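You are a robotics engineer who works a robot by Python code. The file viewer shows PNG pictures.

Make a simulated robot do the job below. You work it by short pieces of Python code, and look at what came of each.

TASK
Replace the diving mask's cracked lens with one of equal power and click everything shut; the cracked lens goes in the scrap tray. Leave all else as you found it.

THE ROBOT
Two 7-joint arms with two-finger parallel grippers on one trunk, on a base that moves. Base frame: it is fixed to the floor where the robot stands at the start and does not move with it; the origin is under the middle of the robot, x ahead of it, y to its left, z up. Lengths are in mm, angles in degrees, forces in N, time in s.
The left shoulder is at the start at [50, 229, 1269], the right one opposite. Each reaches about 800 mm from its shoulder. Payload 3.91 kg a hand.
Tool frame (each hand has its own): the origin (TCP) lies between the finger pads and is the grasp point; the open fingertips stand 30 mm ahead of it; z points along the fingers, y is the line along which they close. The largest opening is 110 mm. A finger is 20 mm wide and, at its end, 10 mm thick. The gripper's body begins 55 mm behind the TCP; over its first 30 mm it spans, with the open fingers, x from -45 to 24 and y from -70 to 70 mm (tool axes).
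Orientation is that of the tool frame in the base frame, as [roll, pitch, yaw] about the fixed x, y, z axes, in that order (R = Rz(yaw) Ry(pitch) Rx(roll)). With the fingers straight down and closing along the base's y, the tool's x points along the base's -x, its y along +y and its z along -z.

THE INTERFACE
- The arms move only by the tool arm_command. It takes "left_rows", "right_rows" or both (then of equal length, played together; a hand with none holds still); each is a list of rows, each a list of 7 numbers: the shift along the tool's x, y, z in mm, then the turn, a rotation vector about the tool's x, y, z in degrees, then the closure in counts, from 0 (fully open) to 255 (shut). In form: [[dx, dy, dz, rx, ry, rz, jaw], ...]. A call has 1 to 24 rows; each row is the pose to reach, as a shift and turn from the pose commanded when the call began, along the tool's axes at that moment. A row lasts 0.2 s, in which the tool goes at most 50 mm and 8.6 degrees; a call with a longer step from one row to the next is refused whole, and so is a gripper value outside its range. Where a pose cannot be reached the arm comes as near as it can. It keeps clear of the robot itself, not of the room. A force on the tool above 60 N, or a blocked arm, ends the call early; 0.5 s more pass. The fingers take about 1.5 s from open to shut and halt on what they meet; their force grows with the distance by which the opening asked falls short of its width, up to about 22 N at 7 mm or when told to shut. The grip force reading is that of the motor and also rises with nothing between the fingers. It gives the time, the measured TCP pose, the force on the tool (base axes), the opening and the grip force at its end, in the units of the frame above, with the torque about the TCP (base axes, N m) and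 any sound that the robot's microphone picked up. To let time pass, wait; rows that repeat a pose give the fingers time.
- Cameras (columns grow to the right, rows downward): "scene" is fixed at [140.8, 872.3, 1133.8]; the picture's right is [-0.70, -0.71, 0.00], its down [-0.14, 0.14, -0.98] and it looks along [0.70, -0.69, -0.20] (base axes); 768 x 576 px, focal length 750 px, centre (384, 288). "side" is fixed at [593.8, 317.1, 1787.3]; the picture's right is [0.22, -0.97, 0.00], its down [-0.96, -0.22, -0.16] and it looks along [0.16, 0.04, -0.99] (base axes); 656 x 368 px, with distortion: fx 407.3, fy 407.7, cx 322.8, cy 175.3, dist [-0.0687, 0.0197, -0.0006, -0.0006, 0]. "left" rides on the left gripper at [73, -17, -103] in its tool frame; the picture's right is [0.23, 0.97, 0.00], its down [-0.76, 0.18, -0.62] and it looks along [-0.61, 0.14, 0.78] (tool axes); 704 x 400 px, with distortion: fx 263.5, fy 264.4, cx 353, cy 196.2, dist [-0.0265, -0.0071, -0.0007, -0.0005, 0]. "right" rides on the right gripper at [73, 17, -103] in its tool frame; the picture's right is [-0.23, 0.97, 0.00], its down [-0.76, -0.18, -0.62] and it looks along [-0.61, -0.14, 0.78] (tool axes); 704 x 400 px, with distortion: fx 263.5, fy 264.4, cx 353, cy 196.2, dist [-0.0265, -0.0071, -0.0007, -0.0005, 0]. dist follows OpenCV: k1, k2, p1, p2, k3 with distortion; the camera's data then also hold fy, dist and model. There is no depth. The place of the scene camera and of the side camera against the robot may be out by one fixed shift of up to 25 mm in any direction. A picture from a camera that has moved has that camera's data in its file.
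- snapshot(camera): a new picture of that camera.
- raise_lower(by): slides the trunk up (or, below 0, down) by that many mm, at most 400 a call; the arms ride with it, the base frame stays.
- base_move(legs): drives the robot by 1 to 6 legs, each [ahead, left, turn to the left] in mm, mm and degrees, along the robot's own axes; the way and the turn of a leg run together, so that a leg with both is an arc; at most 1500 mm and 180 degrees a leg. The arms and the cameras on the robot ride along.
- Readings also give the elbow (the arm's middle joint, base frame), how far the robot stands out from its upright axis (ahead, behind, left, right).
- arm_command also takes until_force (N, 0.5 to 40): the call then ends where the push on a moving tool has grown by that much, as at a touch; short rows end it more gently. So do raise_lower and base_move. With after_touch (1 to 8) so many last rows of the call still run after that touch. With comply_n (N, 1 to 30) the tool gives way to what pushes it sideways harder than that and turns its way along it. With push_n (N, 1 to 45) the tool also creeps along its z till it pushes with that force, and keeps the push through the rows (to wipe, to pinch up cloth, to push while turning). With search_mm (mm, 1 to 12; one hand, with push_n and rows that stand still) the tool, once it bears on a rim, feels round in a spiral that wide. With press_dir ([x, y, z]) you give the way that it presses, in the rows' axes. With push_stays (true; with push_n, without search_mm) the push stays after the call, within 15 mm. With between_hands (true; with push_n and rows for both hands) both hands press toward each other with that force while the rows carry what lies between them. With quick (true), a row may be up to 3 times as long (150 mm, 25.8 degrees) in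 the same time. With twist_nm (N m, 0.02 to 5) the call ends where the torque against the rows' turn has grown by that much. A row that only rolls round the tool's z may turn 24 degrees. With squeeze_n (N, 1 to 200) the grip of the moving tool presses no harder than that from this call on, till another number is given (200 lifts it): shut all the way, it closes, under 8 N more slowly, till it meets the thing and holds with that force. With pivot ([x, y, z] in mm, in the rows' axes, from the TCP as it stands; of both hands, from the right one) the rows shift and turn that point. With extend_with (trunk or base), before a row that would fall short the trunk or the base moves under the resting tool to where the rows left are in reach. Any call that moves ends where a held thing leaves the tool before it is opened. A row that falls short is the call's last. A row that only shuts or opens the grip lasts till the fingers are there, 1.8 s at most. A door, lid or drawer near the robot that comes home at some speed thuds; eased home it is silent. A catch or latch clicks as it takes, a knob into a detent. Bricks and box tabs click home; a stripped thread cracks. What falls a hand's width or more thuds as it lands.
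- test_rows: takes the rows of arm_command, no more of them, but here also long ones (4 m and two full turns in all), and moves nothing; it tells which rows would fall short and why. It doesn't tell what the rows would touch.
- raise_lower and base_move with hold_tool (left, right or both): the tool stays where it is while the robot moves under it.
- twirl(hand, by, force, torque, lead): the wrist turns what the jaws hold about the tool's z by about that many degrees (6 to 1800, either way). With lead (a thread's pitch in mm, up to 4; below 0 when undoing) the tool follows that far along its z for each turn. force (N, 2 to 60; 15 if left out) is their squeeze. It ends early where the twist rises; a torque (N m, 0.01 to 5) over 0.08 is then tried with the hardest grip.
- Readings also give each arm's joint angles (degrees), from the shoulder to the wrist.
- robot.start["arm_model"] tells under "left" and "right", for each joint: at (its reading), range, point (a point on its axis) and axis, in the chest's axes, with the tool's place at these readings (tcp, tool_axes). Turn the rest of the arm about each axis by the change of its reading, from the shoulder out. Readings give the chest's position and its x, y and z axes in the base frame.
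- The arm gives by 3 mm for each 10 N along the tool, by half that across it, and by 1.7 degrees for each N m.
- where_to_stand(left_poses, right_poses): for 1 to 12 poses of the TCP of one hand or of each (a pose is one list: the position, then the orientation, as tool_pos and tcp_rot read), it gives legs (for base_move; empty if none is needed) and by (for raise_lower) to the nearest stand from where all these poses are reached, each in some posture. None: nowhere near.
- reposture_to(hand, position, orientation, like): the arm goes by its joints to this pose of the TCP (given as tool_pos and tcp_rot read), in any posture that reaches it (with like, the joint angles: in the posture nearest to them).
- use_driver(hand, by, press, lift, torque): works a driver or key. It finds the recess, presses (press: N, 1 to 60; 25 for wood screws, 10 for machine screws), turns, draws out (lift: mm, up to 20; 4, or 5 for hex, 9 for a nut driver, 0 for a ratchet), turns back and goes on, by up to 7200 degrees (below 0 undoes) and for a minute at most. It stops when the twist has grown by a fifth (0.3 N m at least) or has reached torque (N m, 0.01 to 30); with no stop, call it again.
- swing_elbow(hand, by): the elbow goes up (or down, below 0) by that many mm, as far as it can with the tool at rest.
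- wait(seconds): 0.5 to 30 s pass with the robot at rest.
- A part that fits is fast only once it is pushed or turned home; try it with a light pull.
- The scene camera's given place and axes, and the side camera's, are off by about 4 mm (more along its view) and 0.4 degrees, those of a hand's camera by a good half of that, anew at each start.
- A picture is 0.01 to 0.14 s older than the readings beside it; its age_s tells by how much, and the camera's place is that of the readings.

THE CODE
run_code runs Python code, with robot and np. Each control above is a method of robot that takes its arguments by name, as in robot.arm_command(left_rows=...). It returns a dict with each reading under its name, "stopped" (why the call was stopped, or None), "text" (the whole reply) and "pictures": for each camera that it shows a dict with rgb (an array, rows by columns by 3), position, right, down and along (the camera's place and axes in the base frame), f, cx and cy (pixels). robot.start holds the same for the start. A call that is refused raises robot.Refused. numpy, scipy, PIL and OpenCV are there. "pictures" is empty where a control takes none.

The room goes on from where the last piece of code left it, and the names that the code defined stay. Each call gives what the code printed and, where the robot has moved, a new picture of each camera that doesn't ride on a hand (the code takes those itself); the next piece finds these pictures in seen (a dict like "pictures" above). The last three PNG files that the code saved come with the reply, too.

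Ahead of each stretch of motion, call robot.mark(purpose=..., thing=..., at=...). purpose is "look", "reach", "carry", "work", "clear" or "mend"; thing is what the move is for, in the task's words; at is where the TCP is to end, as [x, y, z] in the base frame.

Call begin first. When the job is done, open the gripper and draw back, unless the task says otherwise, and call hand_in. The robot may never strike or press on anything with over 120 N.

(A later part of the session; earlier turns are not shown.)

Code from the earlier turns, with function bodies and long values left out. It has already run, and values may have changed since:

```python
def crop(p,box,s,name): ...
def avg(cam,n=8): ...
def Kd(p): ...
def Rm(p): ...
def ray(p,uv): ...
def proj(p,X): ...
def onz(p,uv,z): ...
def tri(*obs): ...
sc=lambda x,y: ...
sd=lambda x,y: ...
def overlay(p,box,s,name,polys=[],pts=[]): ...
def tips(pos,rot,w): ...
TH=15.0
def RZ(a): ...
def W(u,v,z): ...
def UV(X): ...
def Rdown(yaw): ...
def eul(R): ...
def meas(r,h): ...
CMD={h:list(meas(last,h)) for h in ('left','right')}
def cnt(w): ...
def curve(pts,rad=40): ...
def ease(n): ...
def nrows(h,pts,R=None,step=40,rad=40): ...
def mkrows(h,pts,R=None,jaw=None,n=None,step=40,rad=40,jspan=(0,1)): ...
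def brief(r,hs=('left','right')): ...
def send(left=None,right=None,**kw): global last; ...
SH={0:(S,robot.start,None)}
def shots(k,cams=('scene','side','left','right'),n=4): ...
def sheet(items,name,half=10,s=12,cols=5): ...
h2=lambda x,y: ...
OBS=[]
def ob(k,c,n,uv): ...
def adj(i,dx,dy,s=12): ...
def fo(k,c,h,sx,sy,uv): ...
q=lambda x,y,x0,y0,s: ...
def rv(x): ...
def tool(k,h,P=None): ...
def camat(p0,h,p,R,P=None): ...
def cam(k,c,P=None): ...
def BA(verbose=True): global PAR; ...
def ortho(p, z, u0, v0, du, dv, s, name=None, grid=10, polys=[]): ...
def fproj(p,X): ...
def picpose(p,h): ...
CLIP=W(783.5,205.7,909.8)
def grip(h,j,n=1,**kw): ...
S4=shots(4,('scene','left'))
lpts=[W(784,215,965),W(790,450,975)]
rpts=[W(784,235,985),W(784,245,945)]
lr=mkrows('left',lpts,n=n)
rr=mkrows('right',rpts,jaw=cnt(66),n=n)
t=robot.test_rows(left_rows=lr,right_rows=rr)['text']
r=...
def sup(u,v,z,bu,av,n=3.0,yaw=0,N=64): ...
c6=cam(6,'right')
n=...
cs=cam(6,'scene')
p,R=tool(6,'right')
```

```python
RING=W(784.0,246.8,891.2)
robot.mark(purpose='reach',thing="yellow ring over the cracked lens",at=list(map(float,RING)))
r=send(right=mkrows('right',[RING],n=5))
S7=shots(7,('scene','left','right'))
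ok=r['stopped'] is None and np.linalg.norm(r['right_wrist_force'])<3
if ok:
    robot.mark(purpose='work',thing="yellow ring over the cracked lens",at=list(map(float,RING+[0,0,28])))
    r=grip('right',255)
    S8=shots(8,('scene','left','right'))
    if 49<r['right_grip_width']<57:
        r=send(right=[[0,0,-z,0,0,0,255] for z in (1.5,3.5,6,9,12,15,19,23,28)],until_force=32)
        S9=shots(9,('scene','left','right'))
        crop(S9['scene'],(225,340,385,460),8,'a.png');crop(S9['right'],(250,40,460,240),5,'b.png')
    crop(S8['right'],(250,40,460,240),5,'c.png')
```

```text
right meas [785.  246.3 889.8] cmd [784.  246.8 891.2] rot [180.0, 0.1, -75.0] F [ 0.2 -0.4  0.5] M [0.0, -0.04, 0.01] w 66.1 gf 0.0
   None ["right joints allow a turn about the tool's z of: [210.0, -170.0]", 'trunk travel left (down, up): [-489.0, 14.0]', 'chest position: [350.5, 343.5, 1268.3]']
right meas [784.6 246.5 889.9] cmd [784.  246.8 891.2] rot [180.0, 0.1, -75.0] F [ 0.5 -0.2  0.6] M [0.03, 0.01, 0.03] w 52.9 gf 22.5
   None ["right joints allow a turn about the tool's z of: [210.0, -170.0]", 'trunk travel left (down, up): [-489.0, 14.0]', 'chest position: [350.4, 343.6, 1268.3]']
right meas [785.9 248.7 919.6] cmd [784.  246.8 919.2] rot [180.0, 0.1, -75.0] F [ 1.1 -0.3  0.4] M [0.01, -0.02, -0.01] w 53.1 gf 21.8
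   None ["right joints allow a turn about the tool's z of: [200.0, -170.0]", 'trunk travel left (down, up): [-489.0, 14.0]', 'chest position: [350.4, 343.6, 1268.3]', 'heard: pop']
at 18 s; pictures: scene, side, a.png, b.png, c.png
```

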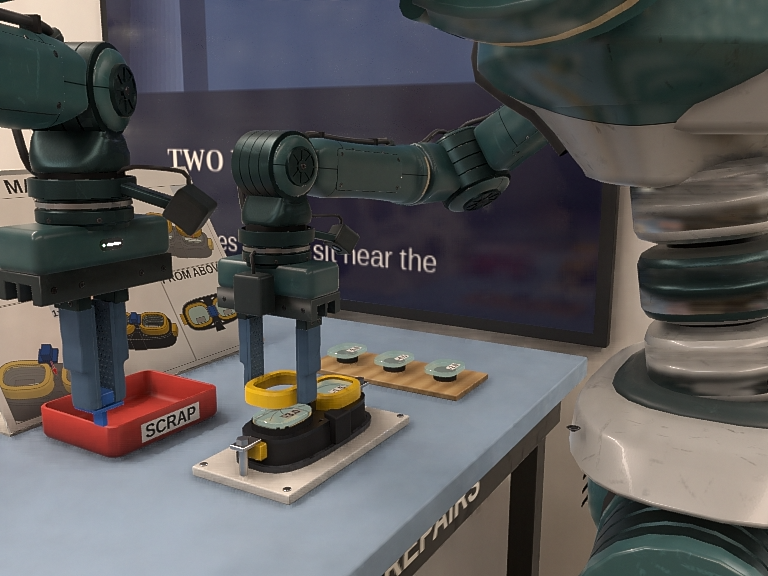

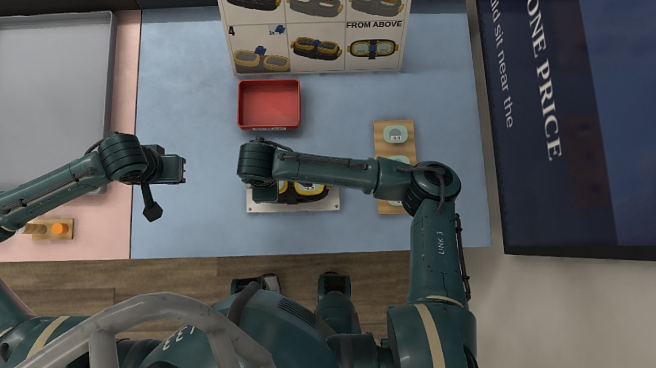

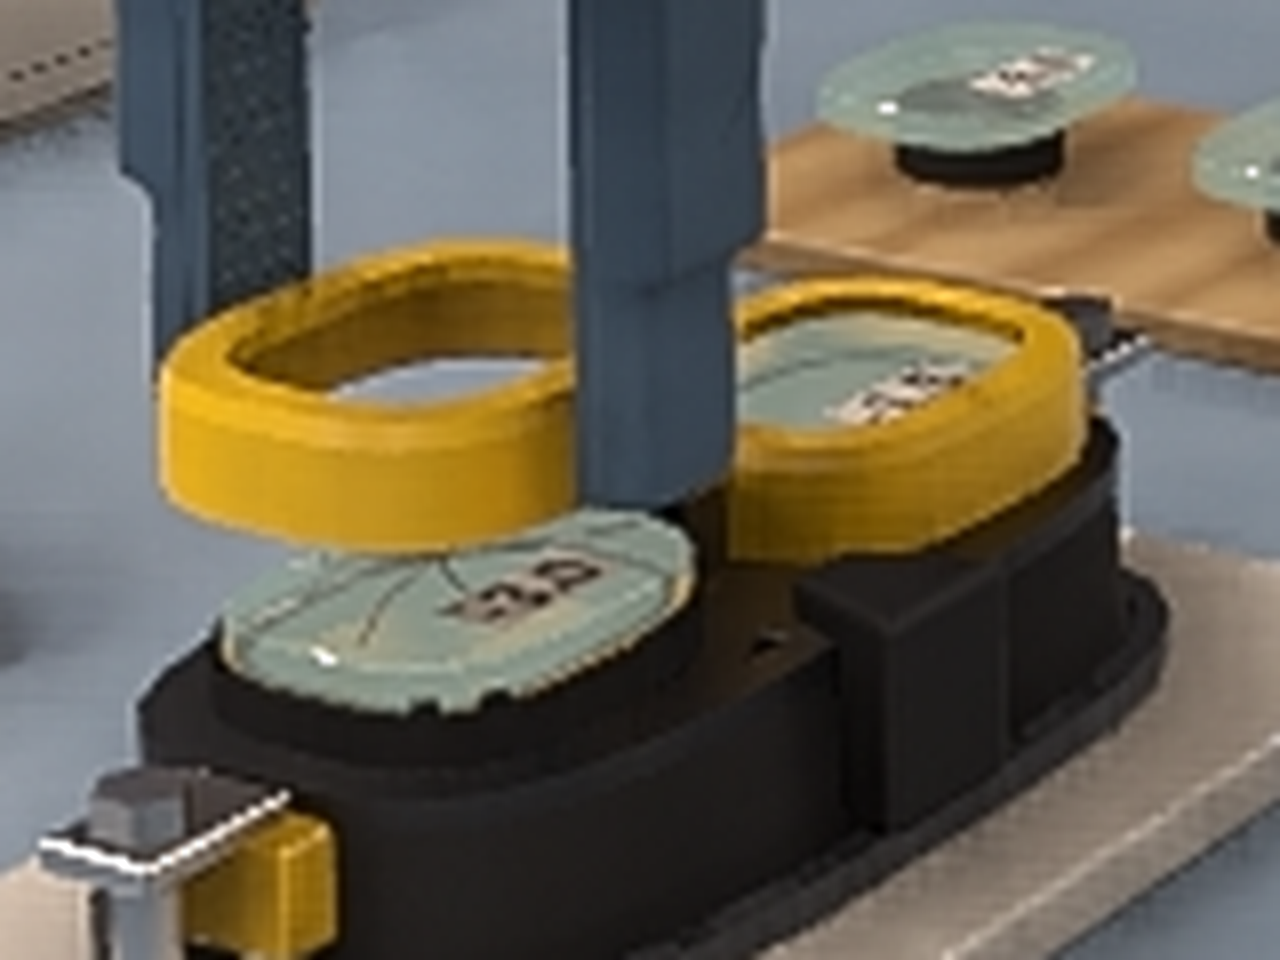

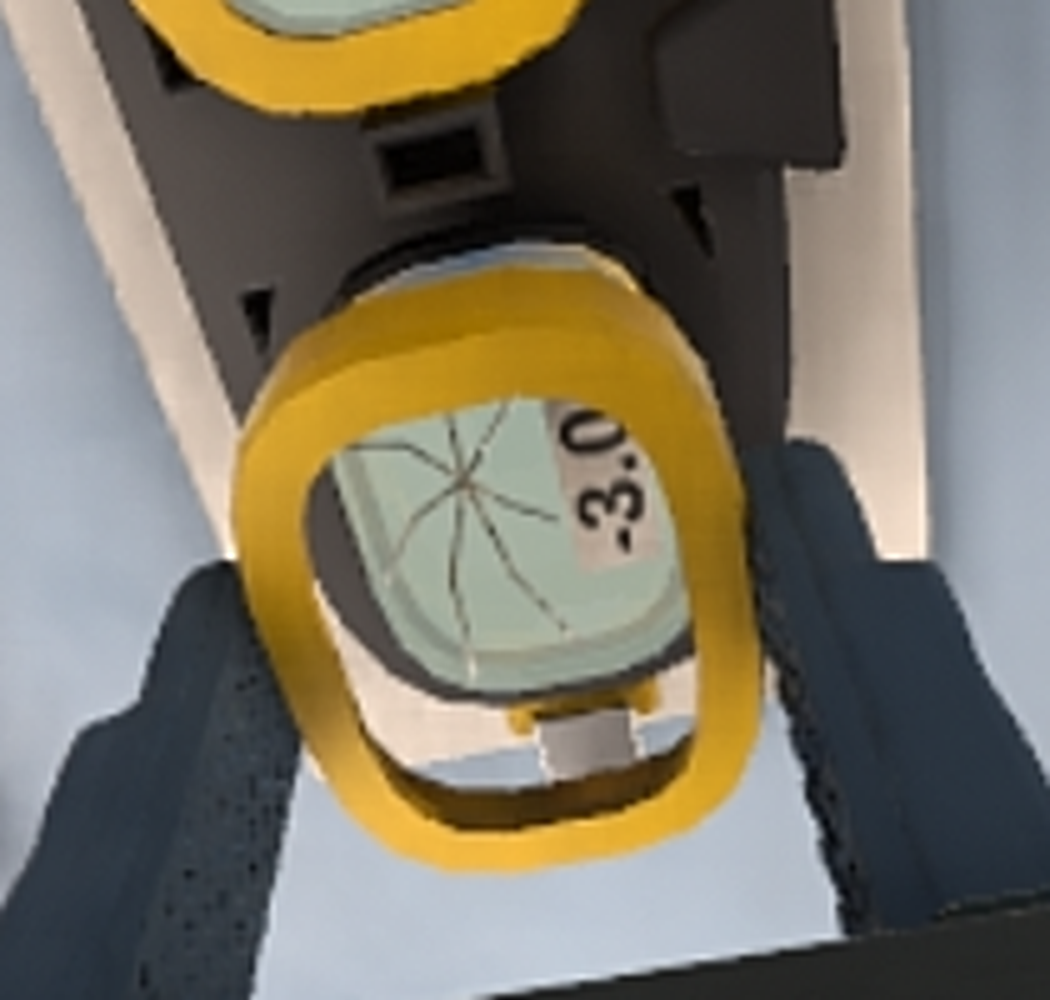

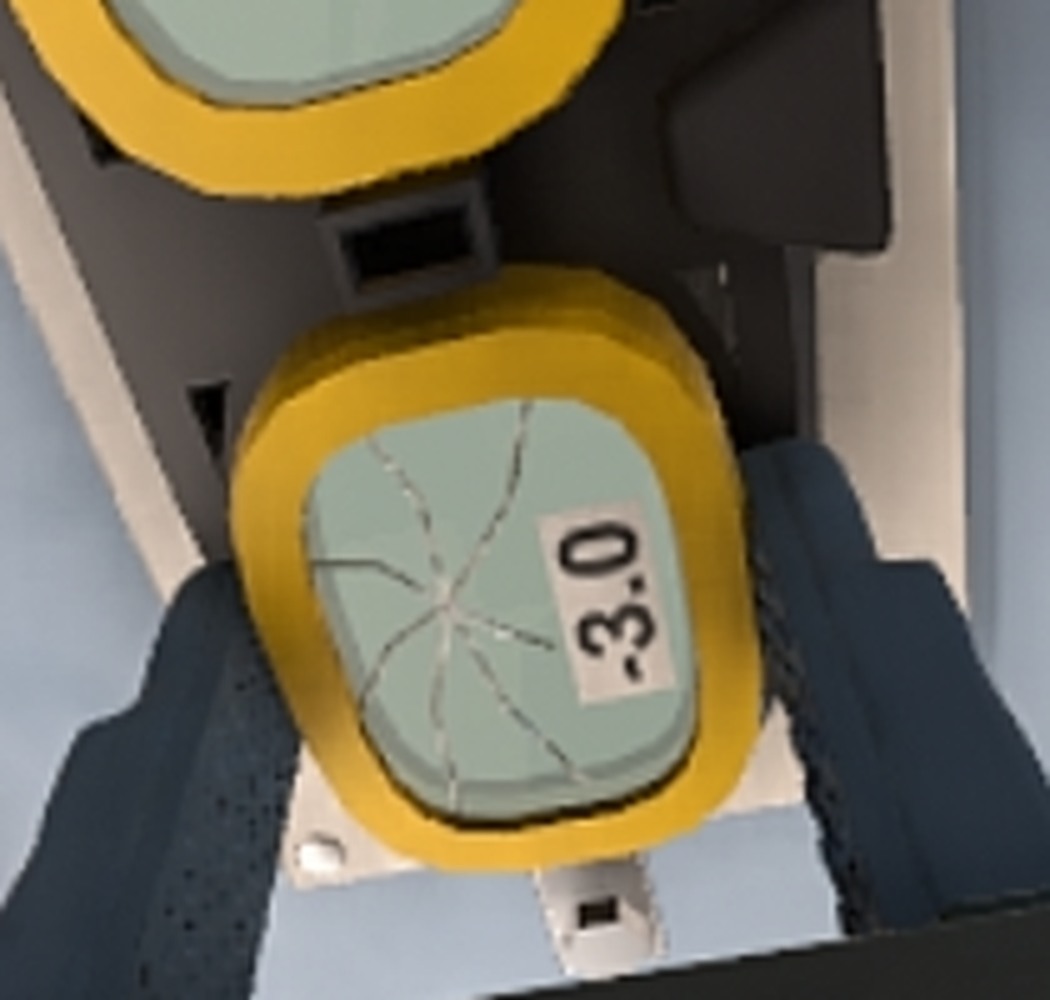

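```python
for k in (7,8,9): print(k,UV(picpose(SH[k][0]['right'],'right')[0]))
def resync(h,r):
    # after an early stop: take the height from the reading
    CMD[h][0][2]=r[h+'_tool_pos'][2]
PARK=W(900,110,853.1)
robot.mark(purpose='carry',thing="yellow ring, set aside on the bench",at=list(map(float,PARK)))
r=send(right=mkrows('right',[W(795,235,932),W(900,110,920),PARK+[0,0,4]]))
if r['stopped'] is None and abs(r['right_wrist_force'][2])<2:
    r=send(right=[[0,0,z,0,0,0,255] for z in (1.5,2.7,3.7,4.5,5.2,5.9,6.6,7.3,8)],until_force=2.5)
    print(r['text'])
S10=shots(10)
crop(S10['scene'],(225,340,385,460),8,'a.png');crop(S10['right'],(250,40,460,240),5,'b.png');crop(S10['left'],(0,0,220,130),6,'c.png')
```

```text
7 [784.4 247.7 890.9]
8 [784.  247.9 891. ]
9 [785.  247.5 918.6]
right meas [901.8 111.6 857.4] cmd [900.  110.  857.1] rot [180.0, 0.1, -75.0] F [-0.3 -0.5 -0.5] M [0.01, 0.03, 0.03] w 53.1 gf 21.5
   None ["right joints allow a turn about the tool's z of: [250.0, -140.0]", 'trunk travel left (down, up): [-489.0, 14.0]', 'chest position: [350.5, 343.5, 1268.3]']
right meas [900.2 110.2 850.8] cmd [900.  110.  849.1] rot [180.0, 0.1, -75.0] F [-0.8 -0.4  0.4] M [-0.01, -0.02, 0.0] w 53.1 gf 22.4
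   stopped in row 9 (right hand): the force on the tool changed by as much as was asked; the commanded pose now lies on the row's line, as far along as the tool got ["right joints allow a turn about the tool's z of: [250.0, -140.0]", 'trunk travel left (down, up): [-489.0, 14.0]', 'chest position: [350.4, 343.6, 1268.2]', "stopped in row 9 (right hand): the force on the tool changed by as much as was asked; the commanded pose now lies on the row's line, as far along as the tool got"]
clock: 22.7
left_tool_pos: [647.7, 638.9, 974.2]
left_tcp_rot: [180.0, 0.1, -165.2]
left_wrist_force: [-0.2, -0.4, 0.0]
left_moment: [-0.02, -0.04, 0.0]
left_grip_width: 10.9
left_gripper_force: 22.1
left_joint angles: [62.5, 55.8, -79.3, 122.3, 70.5, -87.6, 65.5]
left_elbow: [444.0, 861.1, 1182.3]
right_tool_pos: [841.0, 339.4, 850.8]
right_tcp_rot: [180.0, 0.1, -75.0]
right_wrist_force: [-0.7, -0.6, 0.4]
right_moment: [-0.01, -0.02, 0.0]
right_grip_width: 53.1
right_gripper_force: 22.4
right_joint angles: [53.5, 27.1, -77.3, 80.6, 59.0, -80.0, -37.6]
right_elbow: [712.2, 75.4, 1105.4]
right joints allow a turn about the tool's z of: [250.0, -140.0]
trunk travel left (down, up): [-489.0, 14.0]
robot x, y, heading: [352.3, 348.9, 14.7]
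stands out: [530.0, 295.0, 537.0, 421.0]
chest position: [350.4, 343.6, 1268.2]
chest axes: [[0.967, 0.2547, 0.0], [-0.2547, 0.967, 0.0], [0.0, 0.0, 1.0]]
stopped in row 9 (right hand): the force on the tool changed by as much as was asked; the commanded pose now lies on the row's line, as far along as the tool got
at 23 s; pictures: scene, side, a.png, b.png, c.png
```

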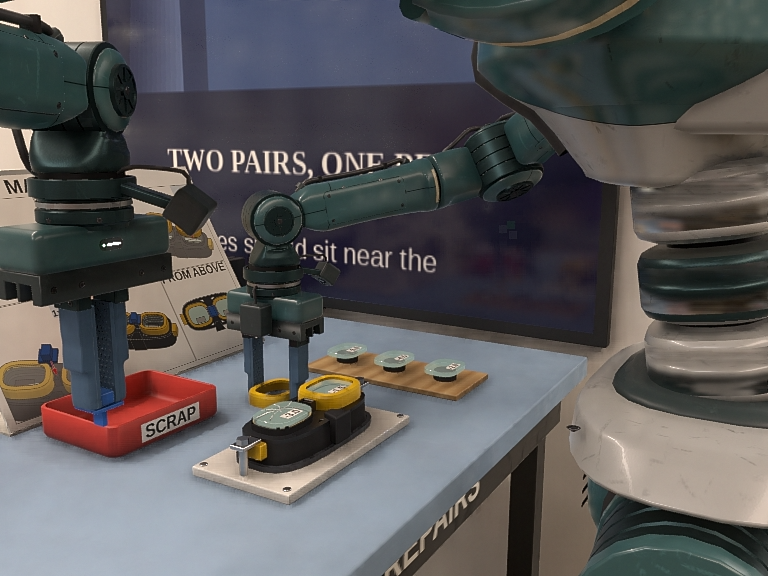

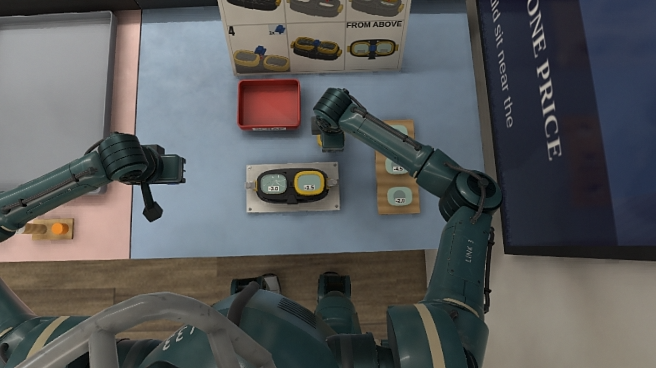

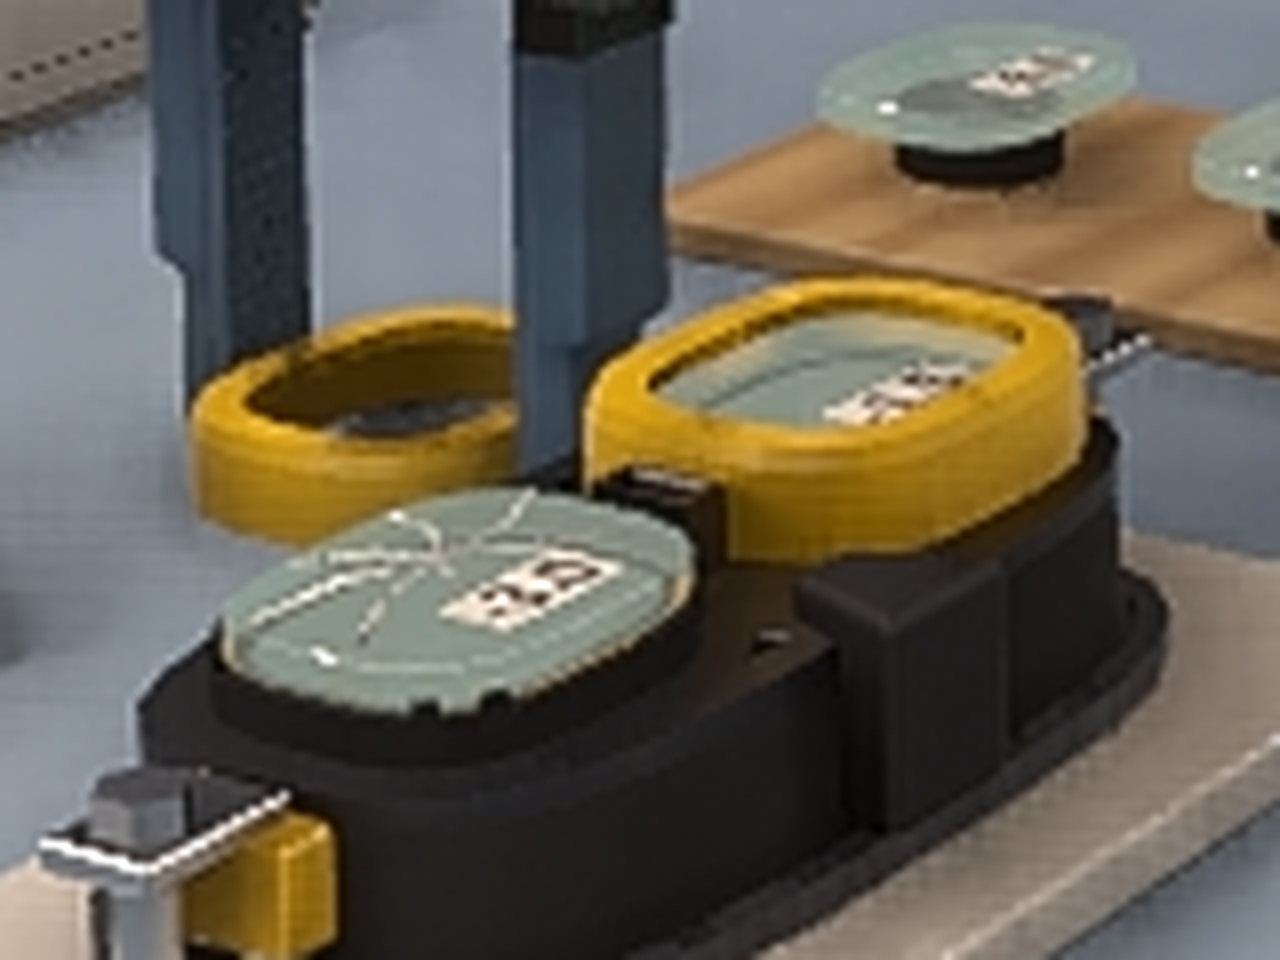

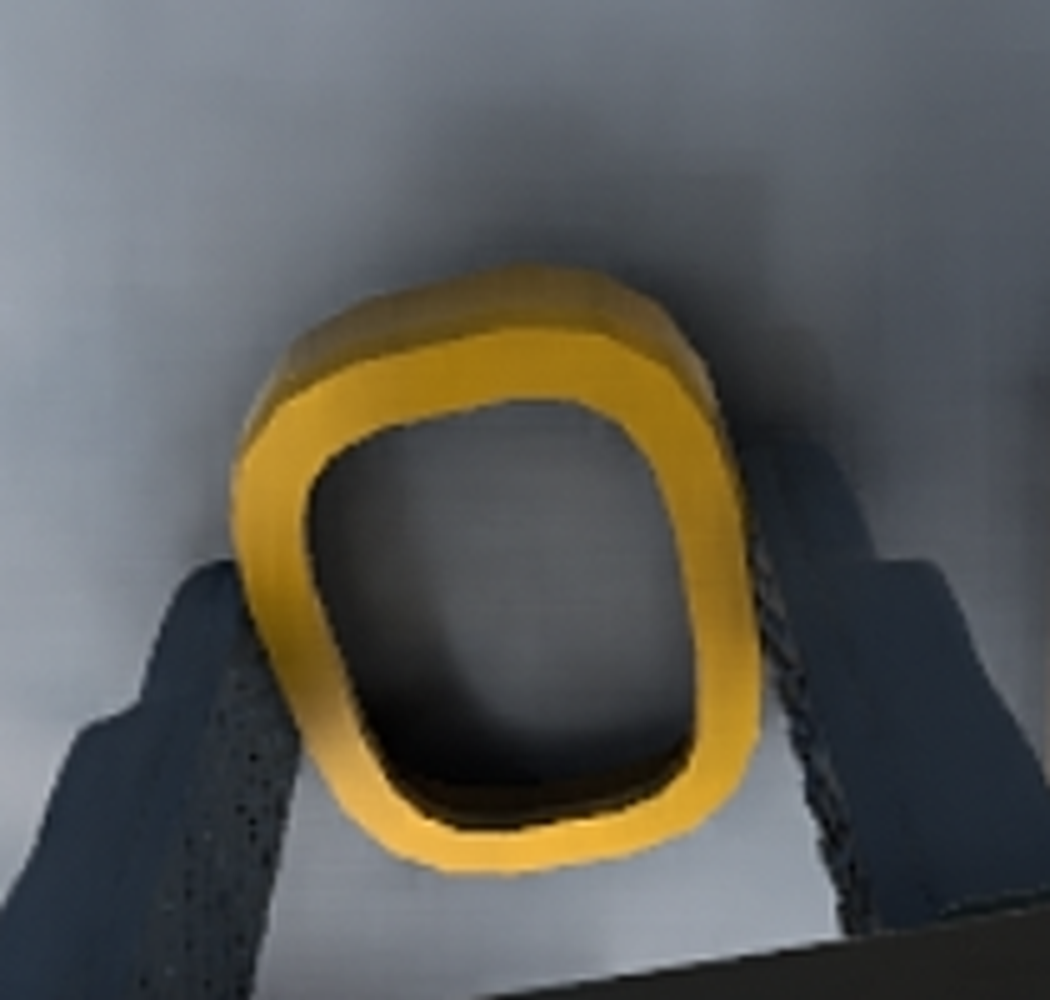

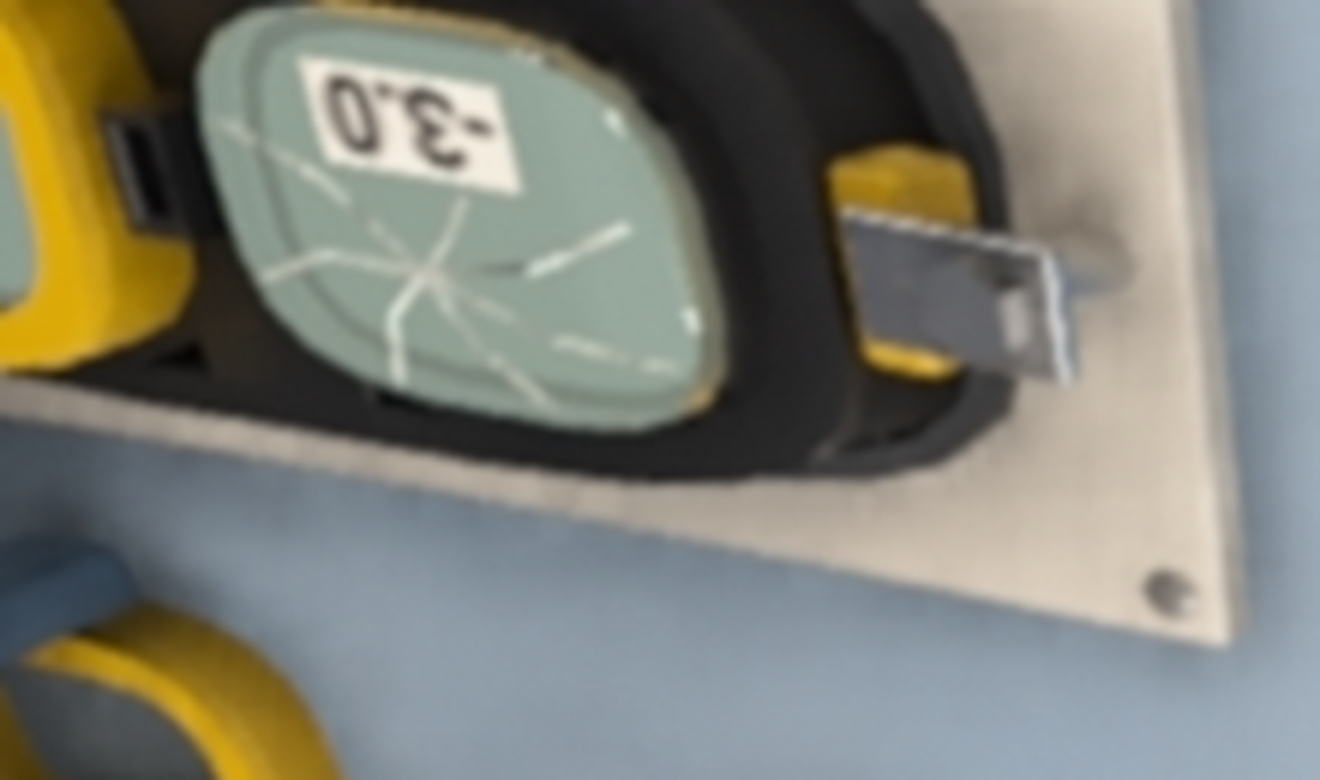

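```python
print(UV(picpose(S10['right'],'right')[0]))
CMD['right'][0][2]=(850.8+picpose(S10['right'],'right')[0][2])/2+0.1
PARK=CMD['right'][0].copy()
robot.mark(purpose='clear',thing="yellow ring, set aside on the bench",at=list(map(float,PARK)))
r=grip('right',cnt(62))
S11=shots(11,('scene','right'))
tg=W(784,246.6,912)
robot.mark(purpose='reach',thing="cracked lens",at=list(map(float,tg)))
r=send(right=mkrows('right',[W(900,110,925),W(790,240,932),tg],rad=35))
S12=shots(12)
print(UV(picpose(S12['right'],'right')[0]))
crop(S12['scene'],(225,340,385,460),8,'a.png');crop(S12['right'],(250,40,460,240),5,'b.png')
c=cam(12,'right');c['rgb']=(255*(c['rgb']/255.)**.6).astype(np.uint8)
ortho(c,871,784.5,246.7,40,50,12,'c.png');
```

```text
[898.7 111.9 851.2]
right meas [900.2 110.1 850.8] cmd [900.  110.  851.1] rot [180.0, 0.1, -75.0] F [-0.3 -0.  -0.1] M [0.01, 0.01, 0.03] w 61.9 gf 0.1
   None ["right joints allow a turn about the tool's z of: [250.0, -140.0]", 'trunk travel left (down, up): [-489.0, 14.0]', 'chest position: [350.4, 343.6, 1268.3]']
right meas [783.1 245.  911.9] cmd [784.  246.6 912. ] rot [180.0, 0.1, -75.0] F [-0.  -0.1  0.3] M [0.0, 0.03, -0.02] w 61.9 gf 0.0
   None ["right joints allow a turn about the tool's z of: [200.0, -170.0]", 'trunk travel left (down, up): [-489.0, 14.0]', 'chest position: [350.4, 343.6, 1268.3]']
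[783.7 245.9 911. ]
at 25 s; pictures: scene, side, a.png, b.png, c.png
```

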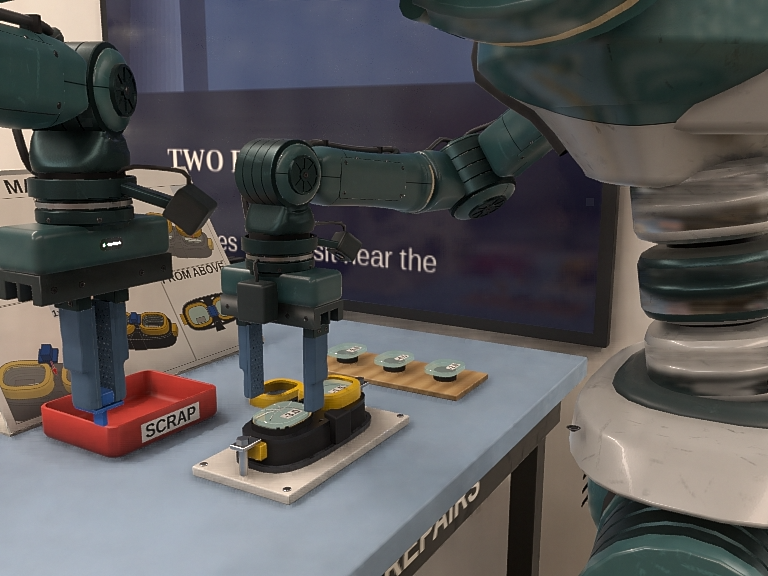

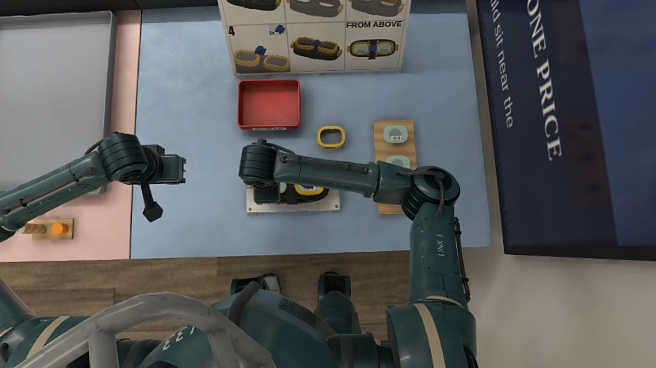

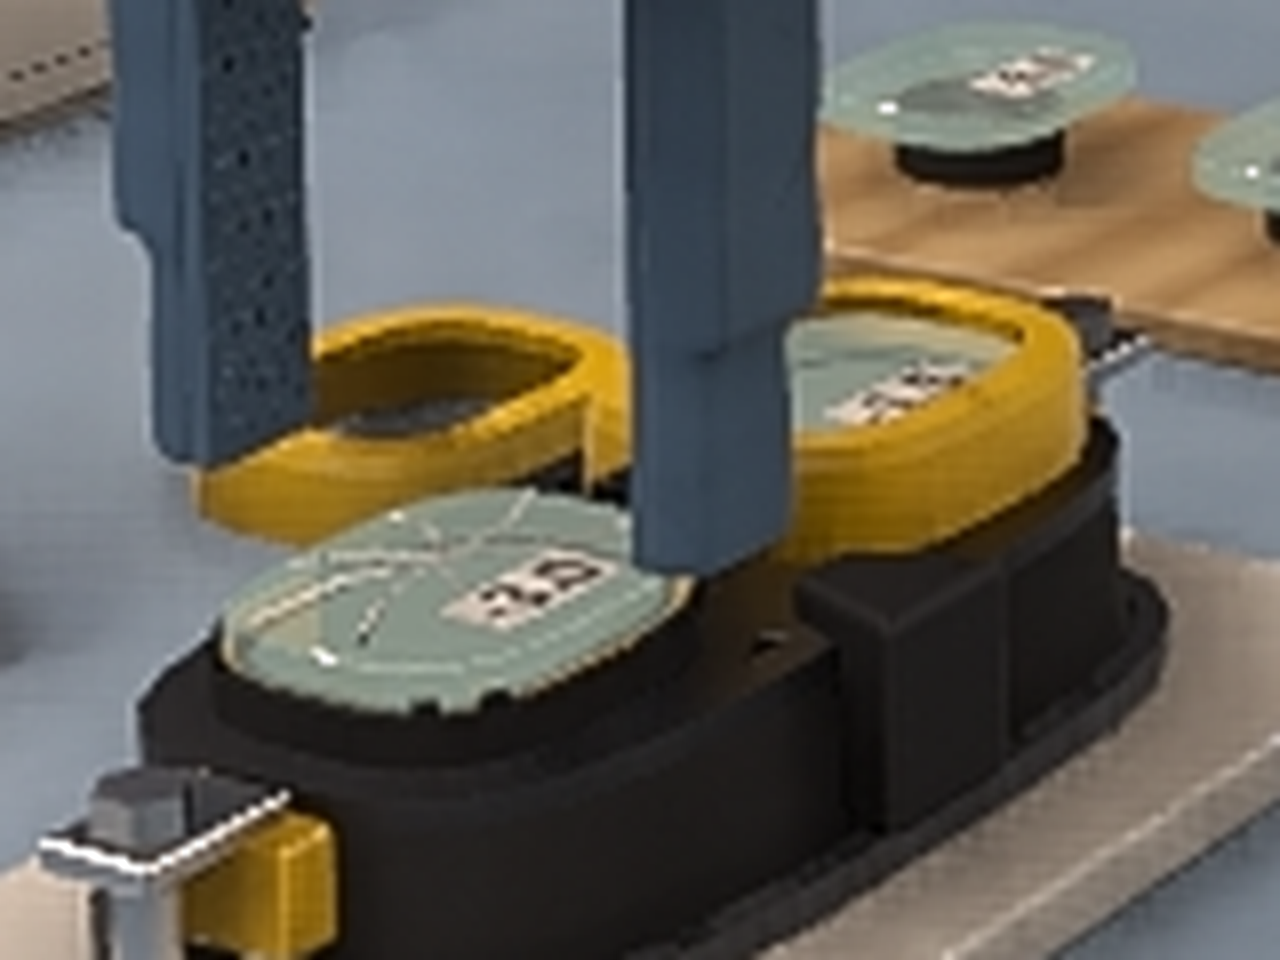

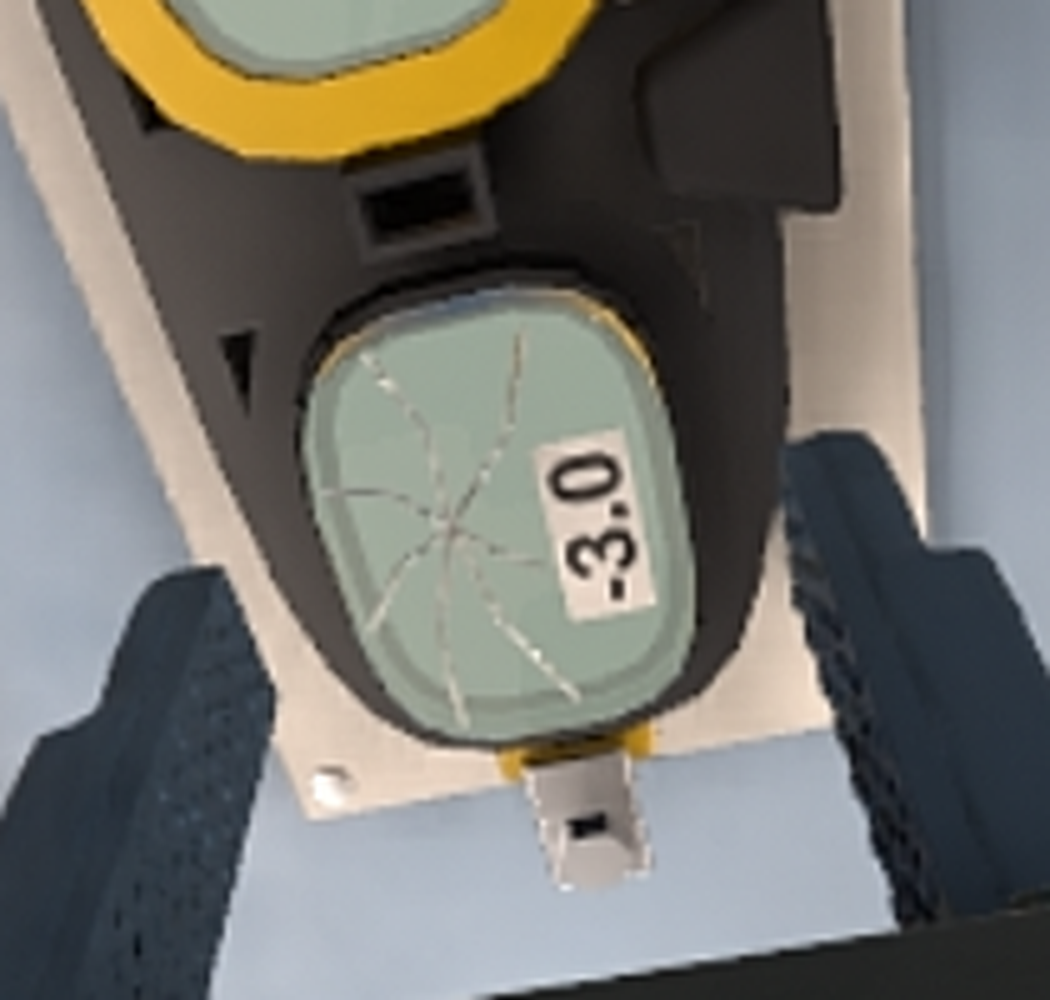

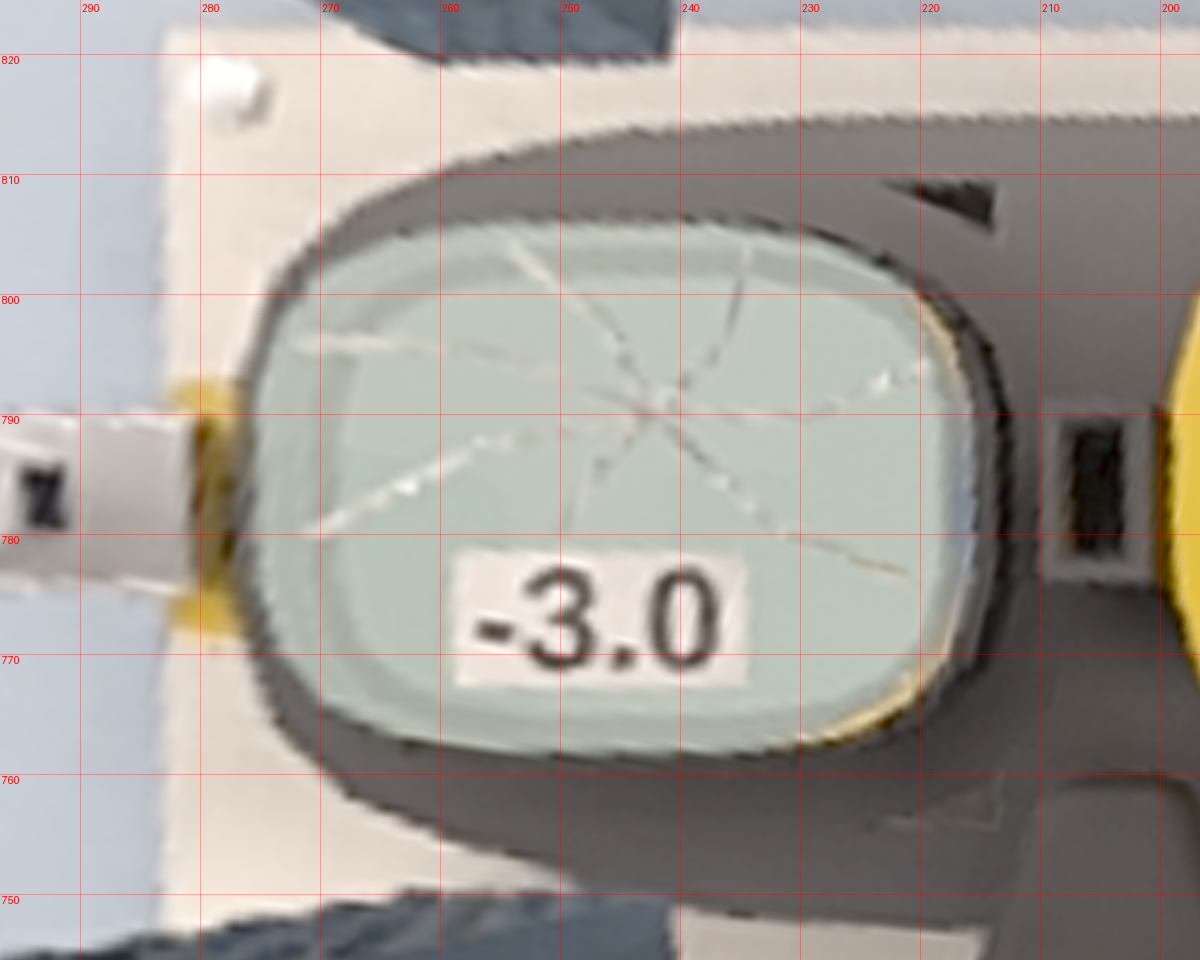

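```python
z5=lambda x,y:q(x,y,250,40,5); z8=lambda x,y:q(x,y,225,340,8)
N1=len(OBS)
for k,L in [(12,[('crack',(451,531)),('labFR',(534,447)),('labFL',(569,622)),('labNR',(622,429)),('labNL',(657,605)),('sFL',(331,785)),('tri1',(258,330)),('tri2',(220,338)),('sk1',(362,196)),('sk2',(467,169)),('sk3',(479,219)),('sk4',(376,244))]),
 (8,[('crack',(446,606)),('labFR',(539,519)),('labFL',(579,705)),('labNR',(639,499)),('labNL',(676,686)),('sFL',(320,854)),('tri1',(230,380)),('tri2',(188,388)),('sk1',(336,235)),('sk2',(464,204)),('sk3',(477,264)),('sk4',(355,292))]),
 (9,[('crack',(463,482)),('labFL',(577,571)),('tri1',(275,285)),('tri2',(239,293)),('sk1',(376,146)),('sk2',(477,121)),('sk3',(487,167)),('sk4',(389,191))])]:
    for n,a in L: ob(k,'right',n,z5(*a))
for n,a in [('labFL',(436,608)),('labNL',(497,631)),('labNR',(621,566)),('labFR',(561,547))]: ob(10,'scene',n,z8(*a))
for sx,sy,a in [(-1,-1,(203,470)),(1,-1,(310,425)),(-1,1,(634,567))]: fo(12,'scene','right',sx,sy,z8(*a))
sheet([(f'{k}{c} {n}',SH[k][0][c],uv) for k,c,n,uv in OBS[N1:]],'a.png',half=7,s=12,cols=8)
BA()
cs=cam(12,'scene');p,R=tool(12,'right');print(UV(p))
cs10=cam(10,'scene');cs10['rgb']=(255*(cs10['rgb']/255.)**.6).astype(np.uint8)
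overlay(cs10,(240,385,330,450),14,'b.png',[sup(784.4,246.8,871,22.2,29,2.8),sup(784.4,246.8,866.5,22.2,29,2.8)])
overlay(cs,(235,370,335,440),12,'c.png',tips(p,eul(R),64))
```

```text
rms 0.3121906508843037 [(36, [1, 'left', ('f', 'left', -1, -1)], array([-0.1,  1.7]))]
scene [-0.78 -0.79 -0.37 -0.11  0.23 -0.2 ] [3.46 3.52 3.4  0.1  0.09 0.11]
side [ 0.43 -0.16  1.29 -0.03 -0.06 -0.15] [3.52 3.56 3.98 0.25 0.25 0.16]
left [ 2.2   2.98  2.28  0.19 -0.35 -0.12] [0.5  0.38 0.67 0.12 0.17 0.09]
right [ 2.96  0.46 -1.72 -0.06  0.06 -0.1 ] [0.48 0.35 0.68 0.11 0.15 0.09]
shift [ -4.97 -14.78   2.78] [3.55 3.65 3.53]
fing [-0.39  1.15 -0.02] [0.09 0.15 0.48]
sFL [831.94 307.7  829.79] [0.36 0.4  0.64]
sNL [732.49 307.69 829.78] [0.49 0.49 0.65]
sNR [732.54 103.33 829.77] [0.69 0.71 0.66]
bFL [938.04   4.52 826.75] [0.63 0.59 0.83]
bNL [709.28   5.34 826.76] [0.73 0.7  0.83]
bNR [709.49 -94.13 826.77] [1.15 1.34 0.85]
sFR [831.12 103.3  829.77] [0.48 0.53 0.66]
bFR [938.01 -94.52 826.73] [0.96 0.94 0.85]
('pose', 1, 'right') [ 0.35  0.12  0.39 -0.06 -0.02  0.01] [0.51 0.43 0.42 0.08 0.08 0.07]
('pose', 1, 'left') [ 0.13  0.02  0.07 -0.   -0.01  0.01] [0.54 0.54 0.56 0.07 0.08 0.08]
('pose', 2, 'right') [-0.1   0.45  0.47  0.02  0.02 -0.  ] [0.49 0.53 0.58 0.08 0.08 0.08]
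('pose', 2, 'left') [ 0.07 -0.25 -0.08  0.03 -0.01 -0.03] [0.32 0.31 0.36 0.08 0.08 0.07]
crack [790.85 242.59 871.19] [0.28 0.32 0.65]
('pose', 0, 'left') [-0.09 -0.08 -0.    0.03  0.    0.01] [0.55 0.59 0.53 0.08 0.08 0.08]
('pose', 6, 'right') [-0.47  0.15 -0.21 -0.02  0.02 -0.  ] [0.32 0.37 0.56 0.08 0.08 0.08]
('pose', 6, 'left') [ 0.12 -0.17  0.19 -0.01 -0.01 -0.  ] [0.46 0.47 0.54 0.08 0.08 0.08]
('pose', 3, 'left') [ 0.21 -0.45 -0.12 -0.01 -0.   -0.  ] [0.41 0.44 0.54 0.08 0.08 0.08]
('pose', 5, 'left') [-0.9  -0.12 -0.3  -0.    0.01  0.01] [0.38 0.38 0.57 0.08 0.08 0.08]
labFL [779.25 258.22 872.05] [0.29 0.36 0.69]
labFR [778.81 234.01 872.34] [0.3  0.33 0.72]
('pose', 12, 'right') [ 0.8   0.45 -0.37  0.    0.02  0.02] [0.28 0.28 0.35 0.08 0.08 0.08]
labNR [768.38 234.55 871.69] [0.34 0.38 0.73]
labNL [768.31 258.68 871.33] [0.36 0.43 0.71]
tri1 [809.54 218.76 855.5 ] [1.2  2.25 6.07]
tri2 [814.67 218.9  854.52] [1.35 2.25 5.94]
sk1 [789.48 202.01 875.73] [0.76 1.76 6.59]
sk2 [778.87 203.43 869.61] [0.37 1.94 7.89]
sk3 [778.14 206.1  878.94] [0.33 1.79 6.34]
sk4 [788.65 205.7  880.16] [0.63 1.72 5.66]
('pose', 8, 'right') [-0.1   0.74  0.17  0.01 -0.01  0.01] [0.28 0.35 0.44 0.08 0.08 0.08]
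('pose', 9, 'right') [-0.07 -0.91 -0.2  -0.01 -0.01 -0.01] [0.28 0.37 0.53 0.08 0.08 0.08]
[784.  245.2 911.5]
at 25 s; pictures: a.png, b.png, c.png
```

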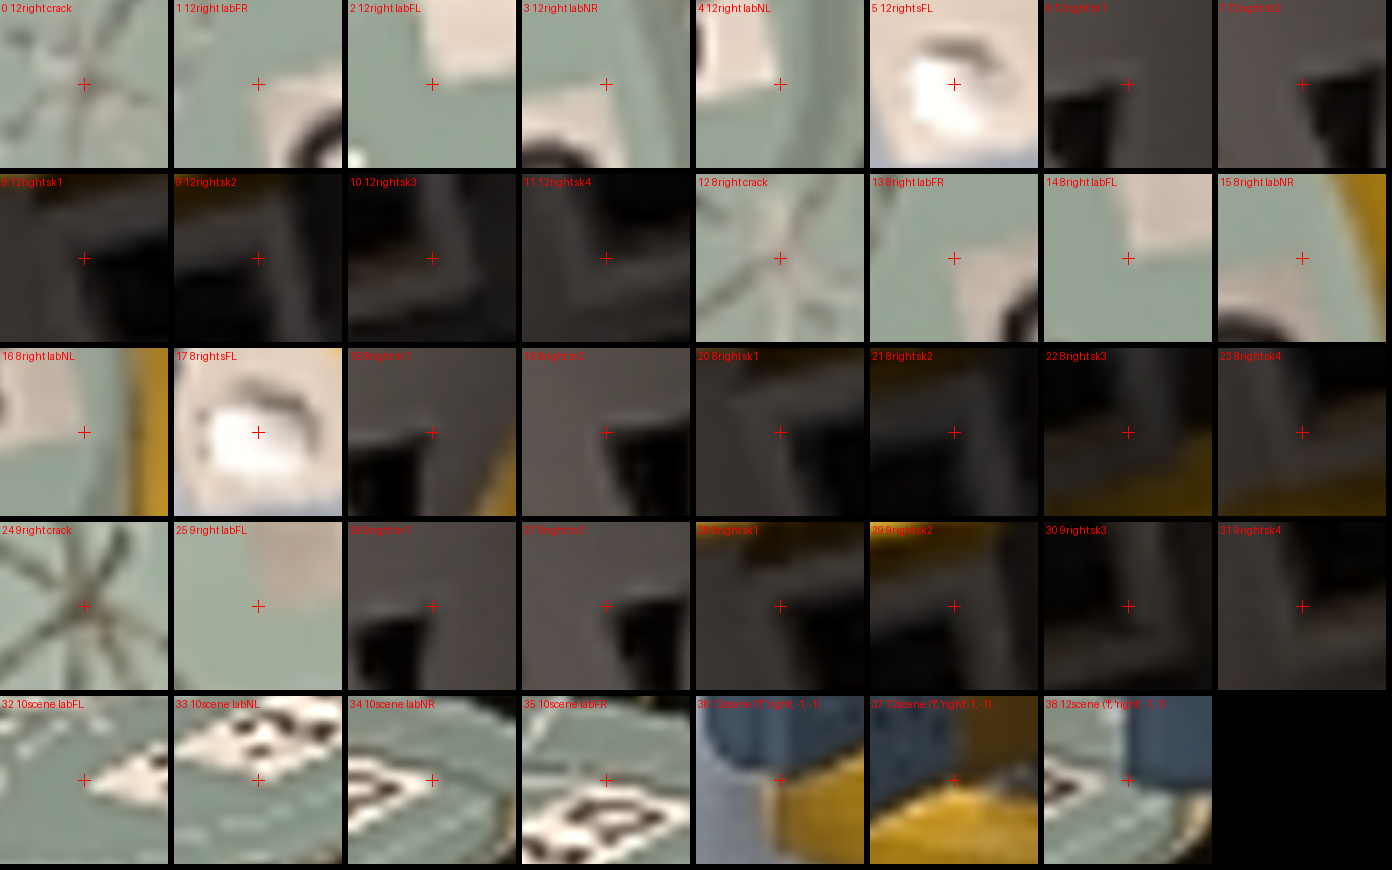

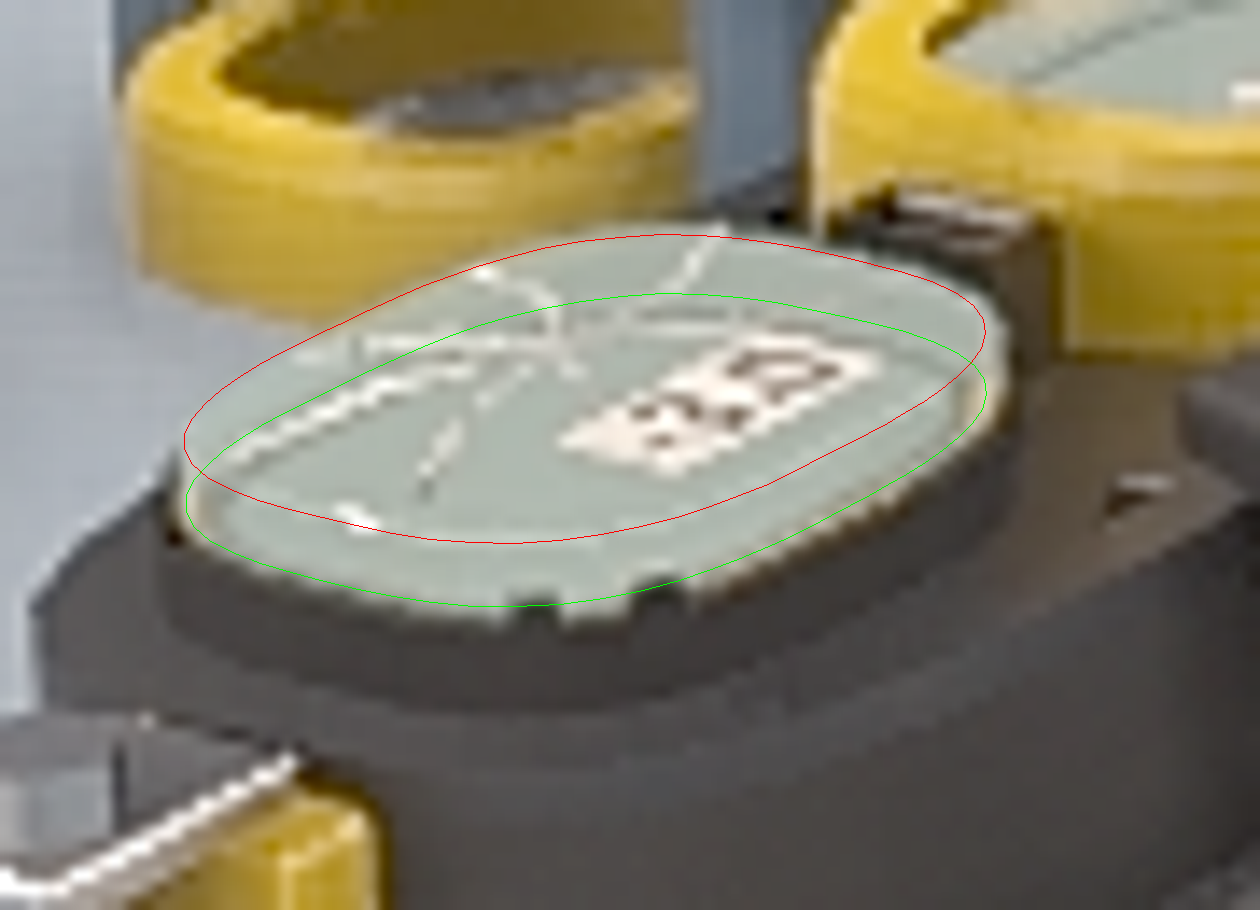

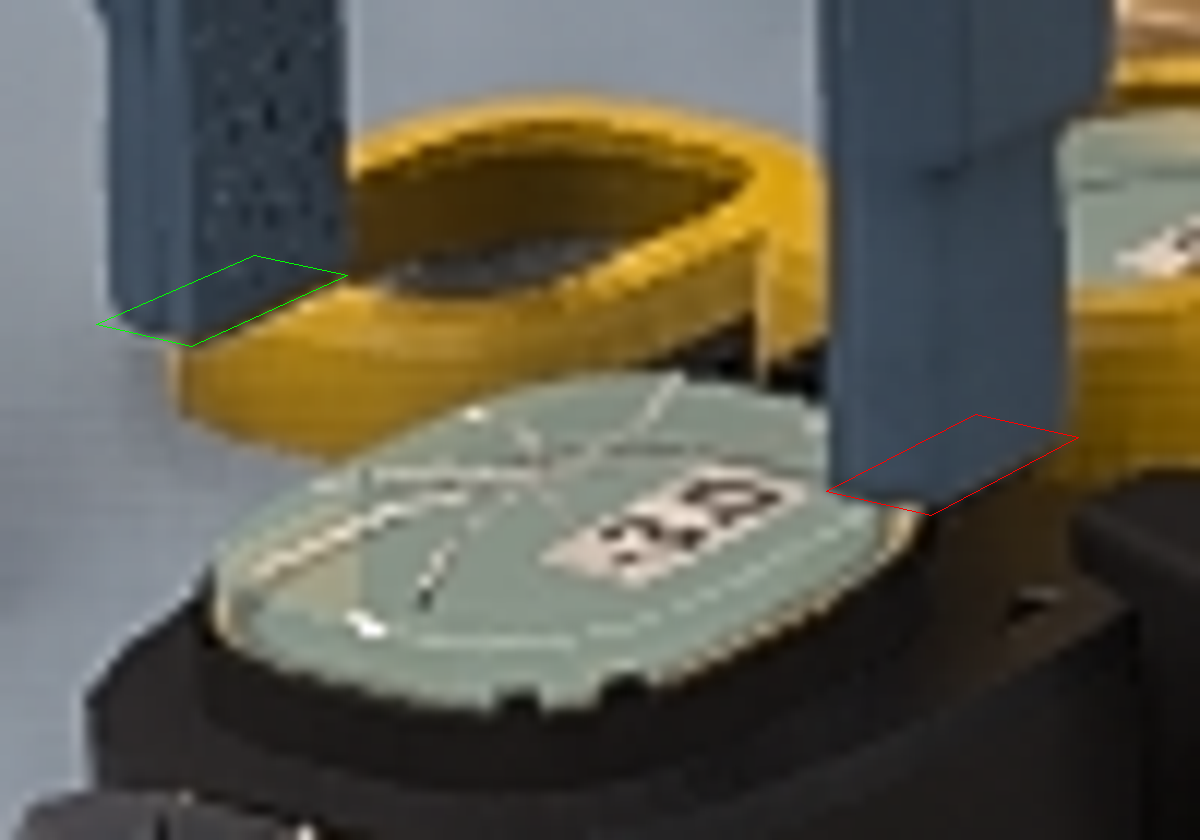

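```python
LENS=W(784.3,247.2,897.4)
robot.mark(purpose='reach',thing="cracked lens",at=list(map(float,LENS)))
r=send(right=mkrows('right',[LENS],jaw=cnt(54),n=3))
S13=shots(13,('scene','right'))
r=grip('right',255,squeeze_n=10)
S14=shots(14,('scene','left','right'))
print(UV(picpose(S14['right'],'right')[0]))
crop(S14['scene'],(225,340,385,460),8,'a.png');crop(S14['right'],(250,40,460,240),5,'b.png');crop(S14['left'],(0,0,220,130),6,'c.png')
```

```text
right meas [785.  247.1 896.9] cmd [784.3 247.2 897.4] rot [180.0, 0.1, -75.0] F [ 0.1 -1.3  0.8] M [-0.04, 0.03, 0.02] w 54.1 gf 0.0
   None ["right joints allow a turn about the tool's z of: [210.0, -170.0]", 'trunk travel left (down, up): [-489.0, 14.0]', 'chest position: [350.4, 343.6, 1268.3]']
right meas [784.9 247.2 896.8] cmd [784.3 247.2 897.4] rot [180.0, 0.1, -75.0] F [ 1.  -0.3 -0.9] M [-0.02, 0.0, 0.01] w 43.3 gf 8.6
   None ["right joints allow a turn about the tool's z of: [210.0, -170.0]", 'trunk travel left (down, up): [-489.0, 14.0]', 'chest position: [350.4, 343.6, 1268.3]']
[783.7 248.2 896.2]
at 28 s; pictures: scene, side, a.png, b.png, c.png
```

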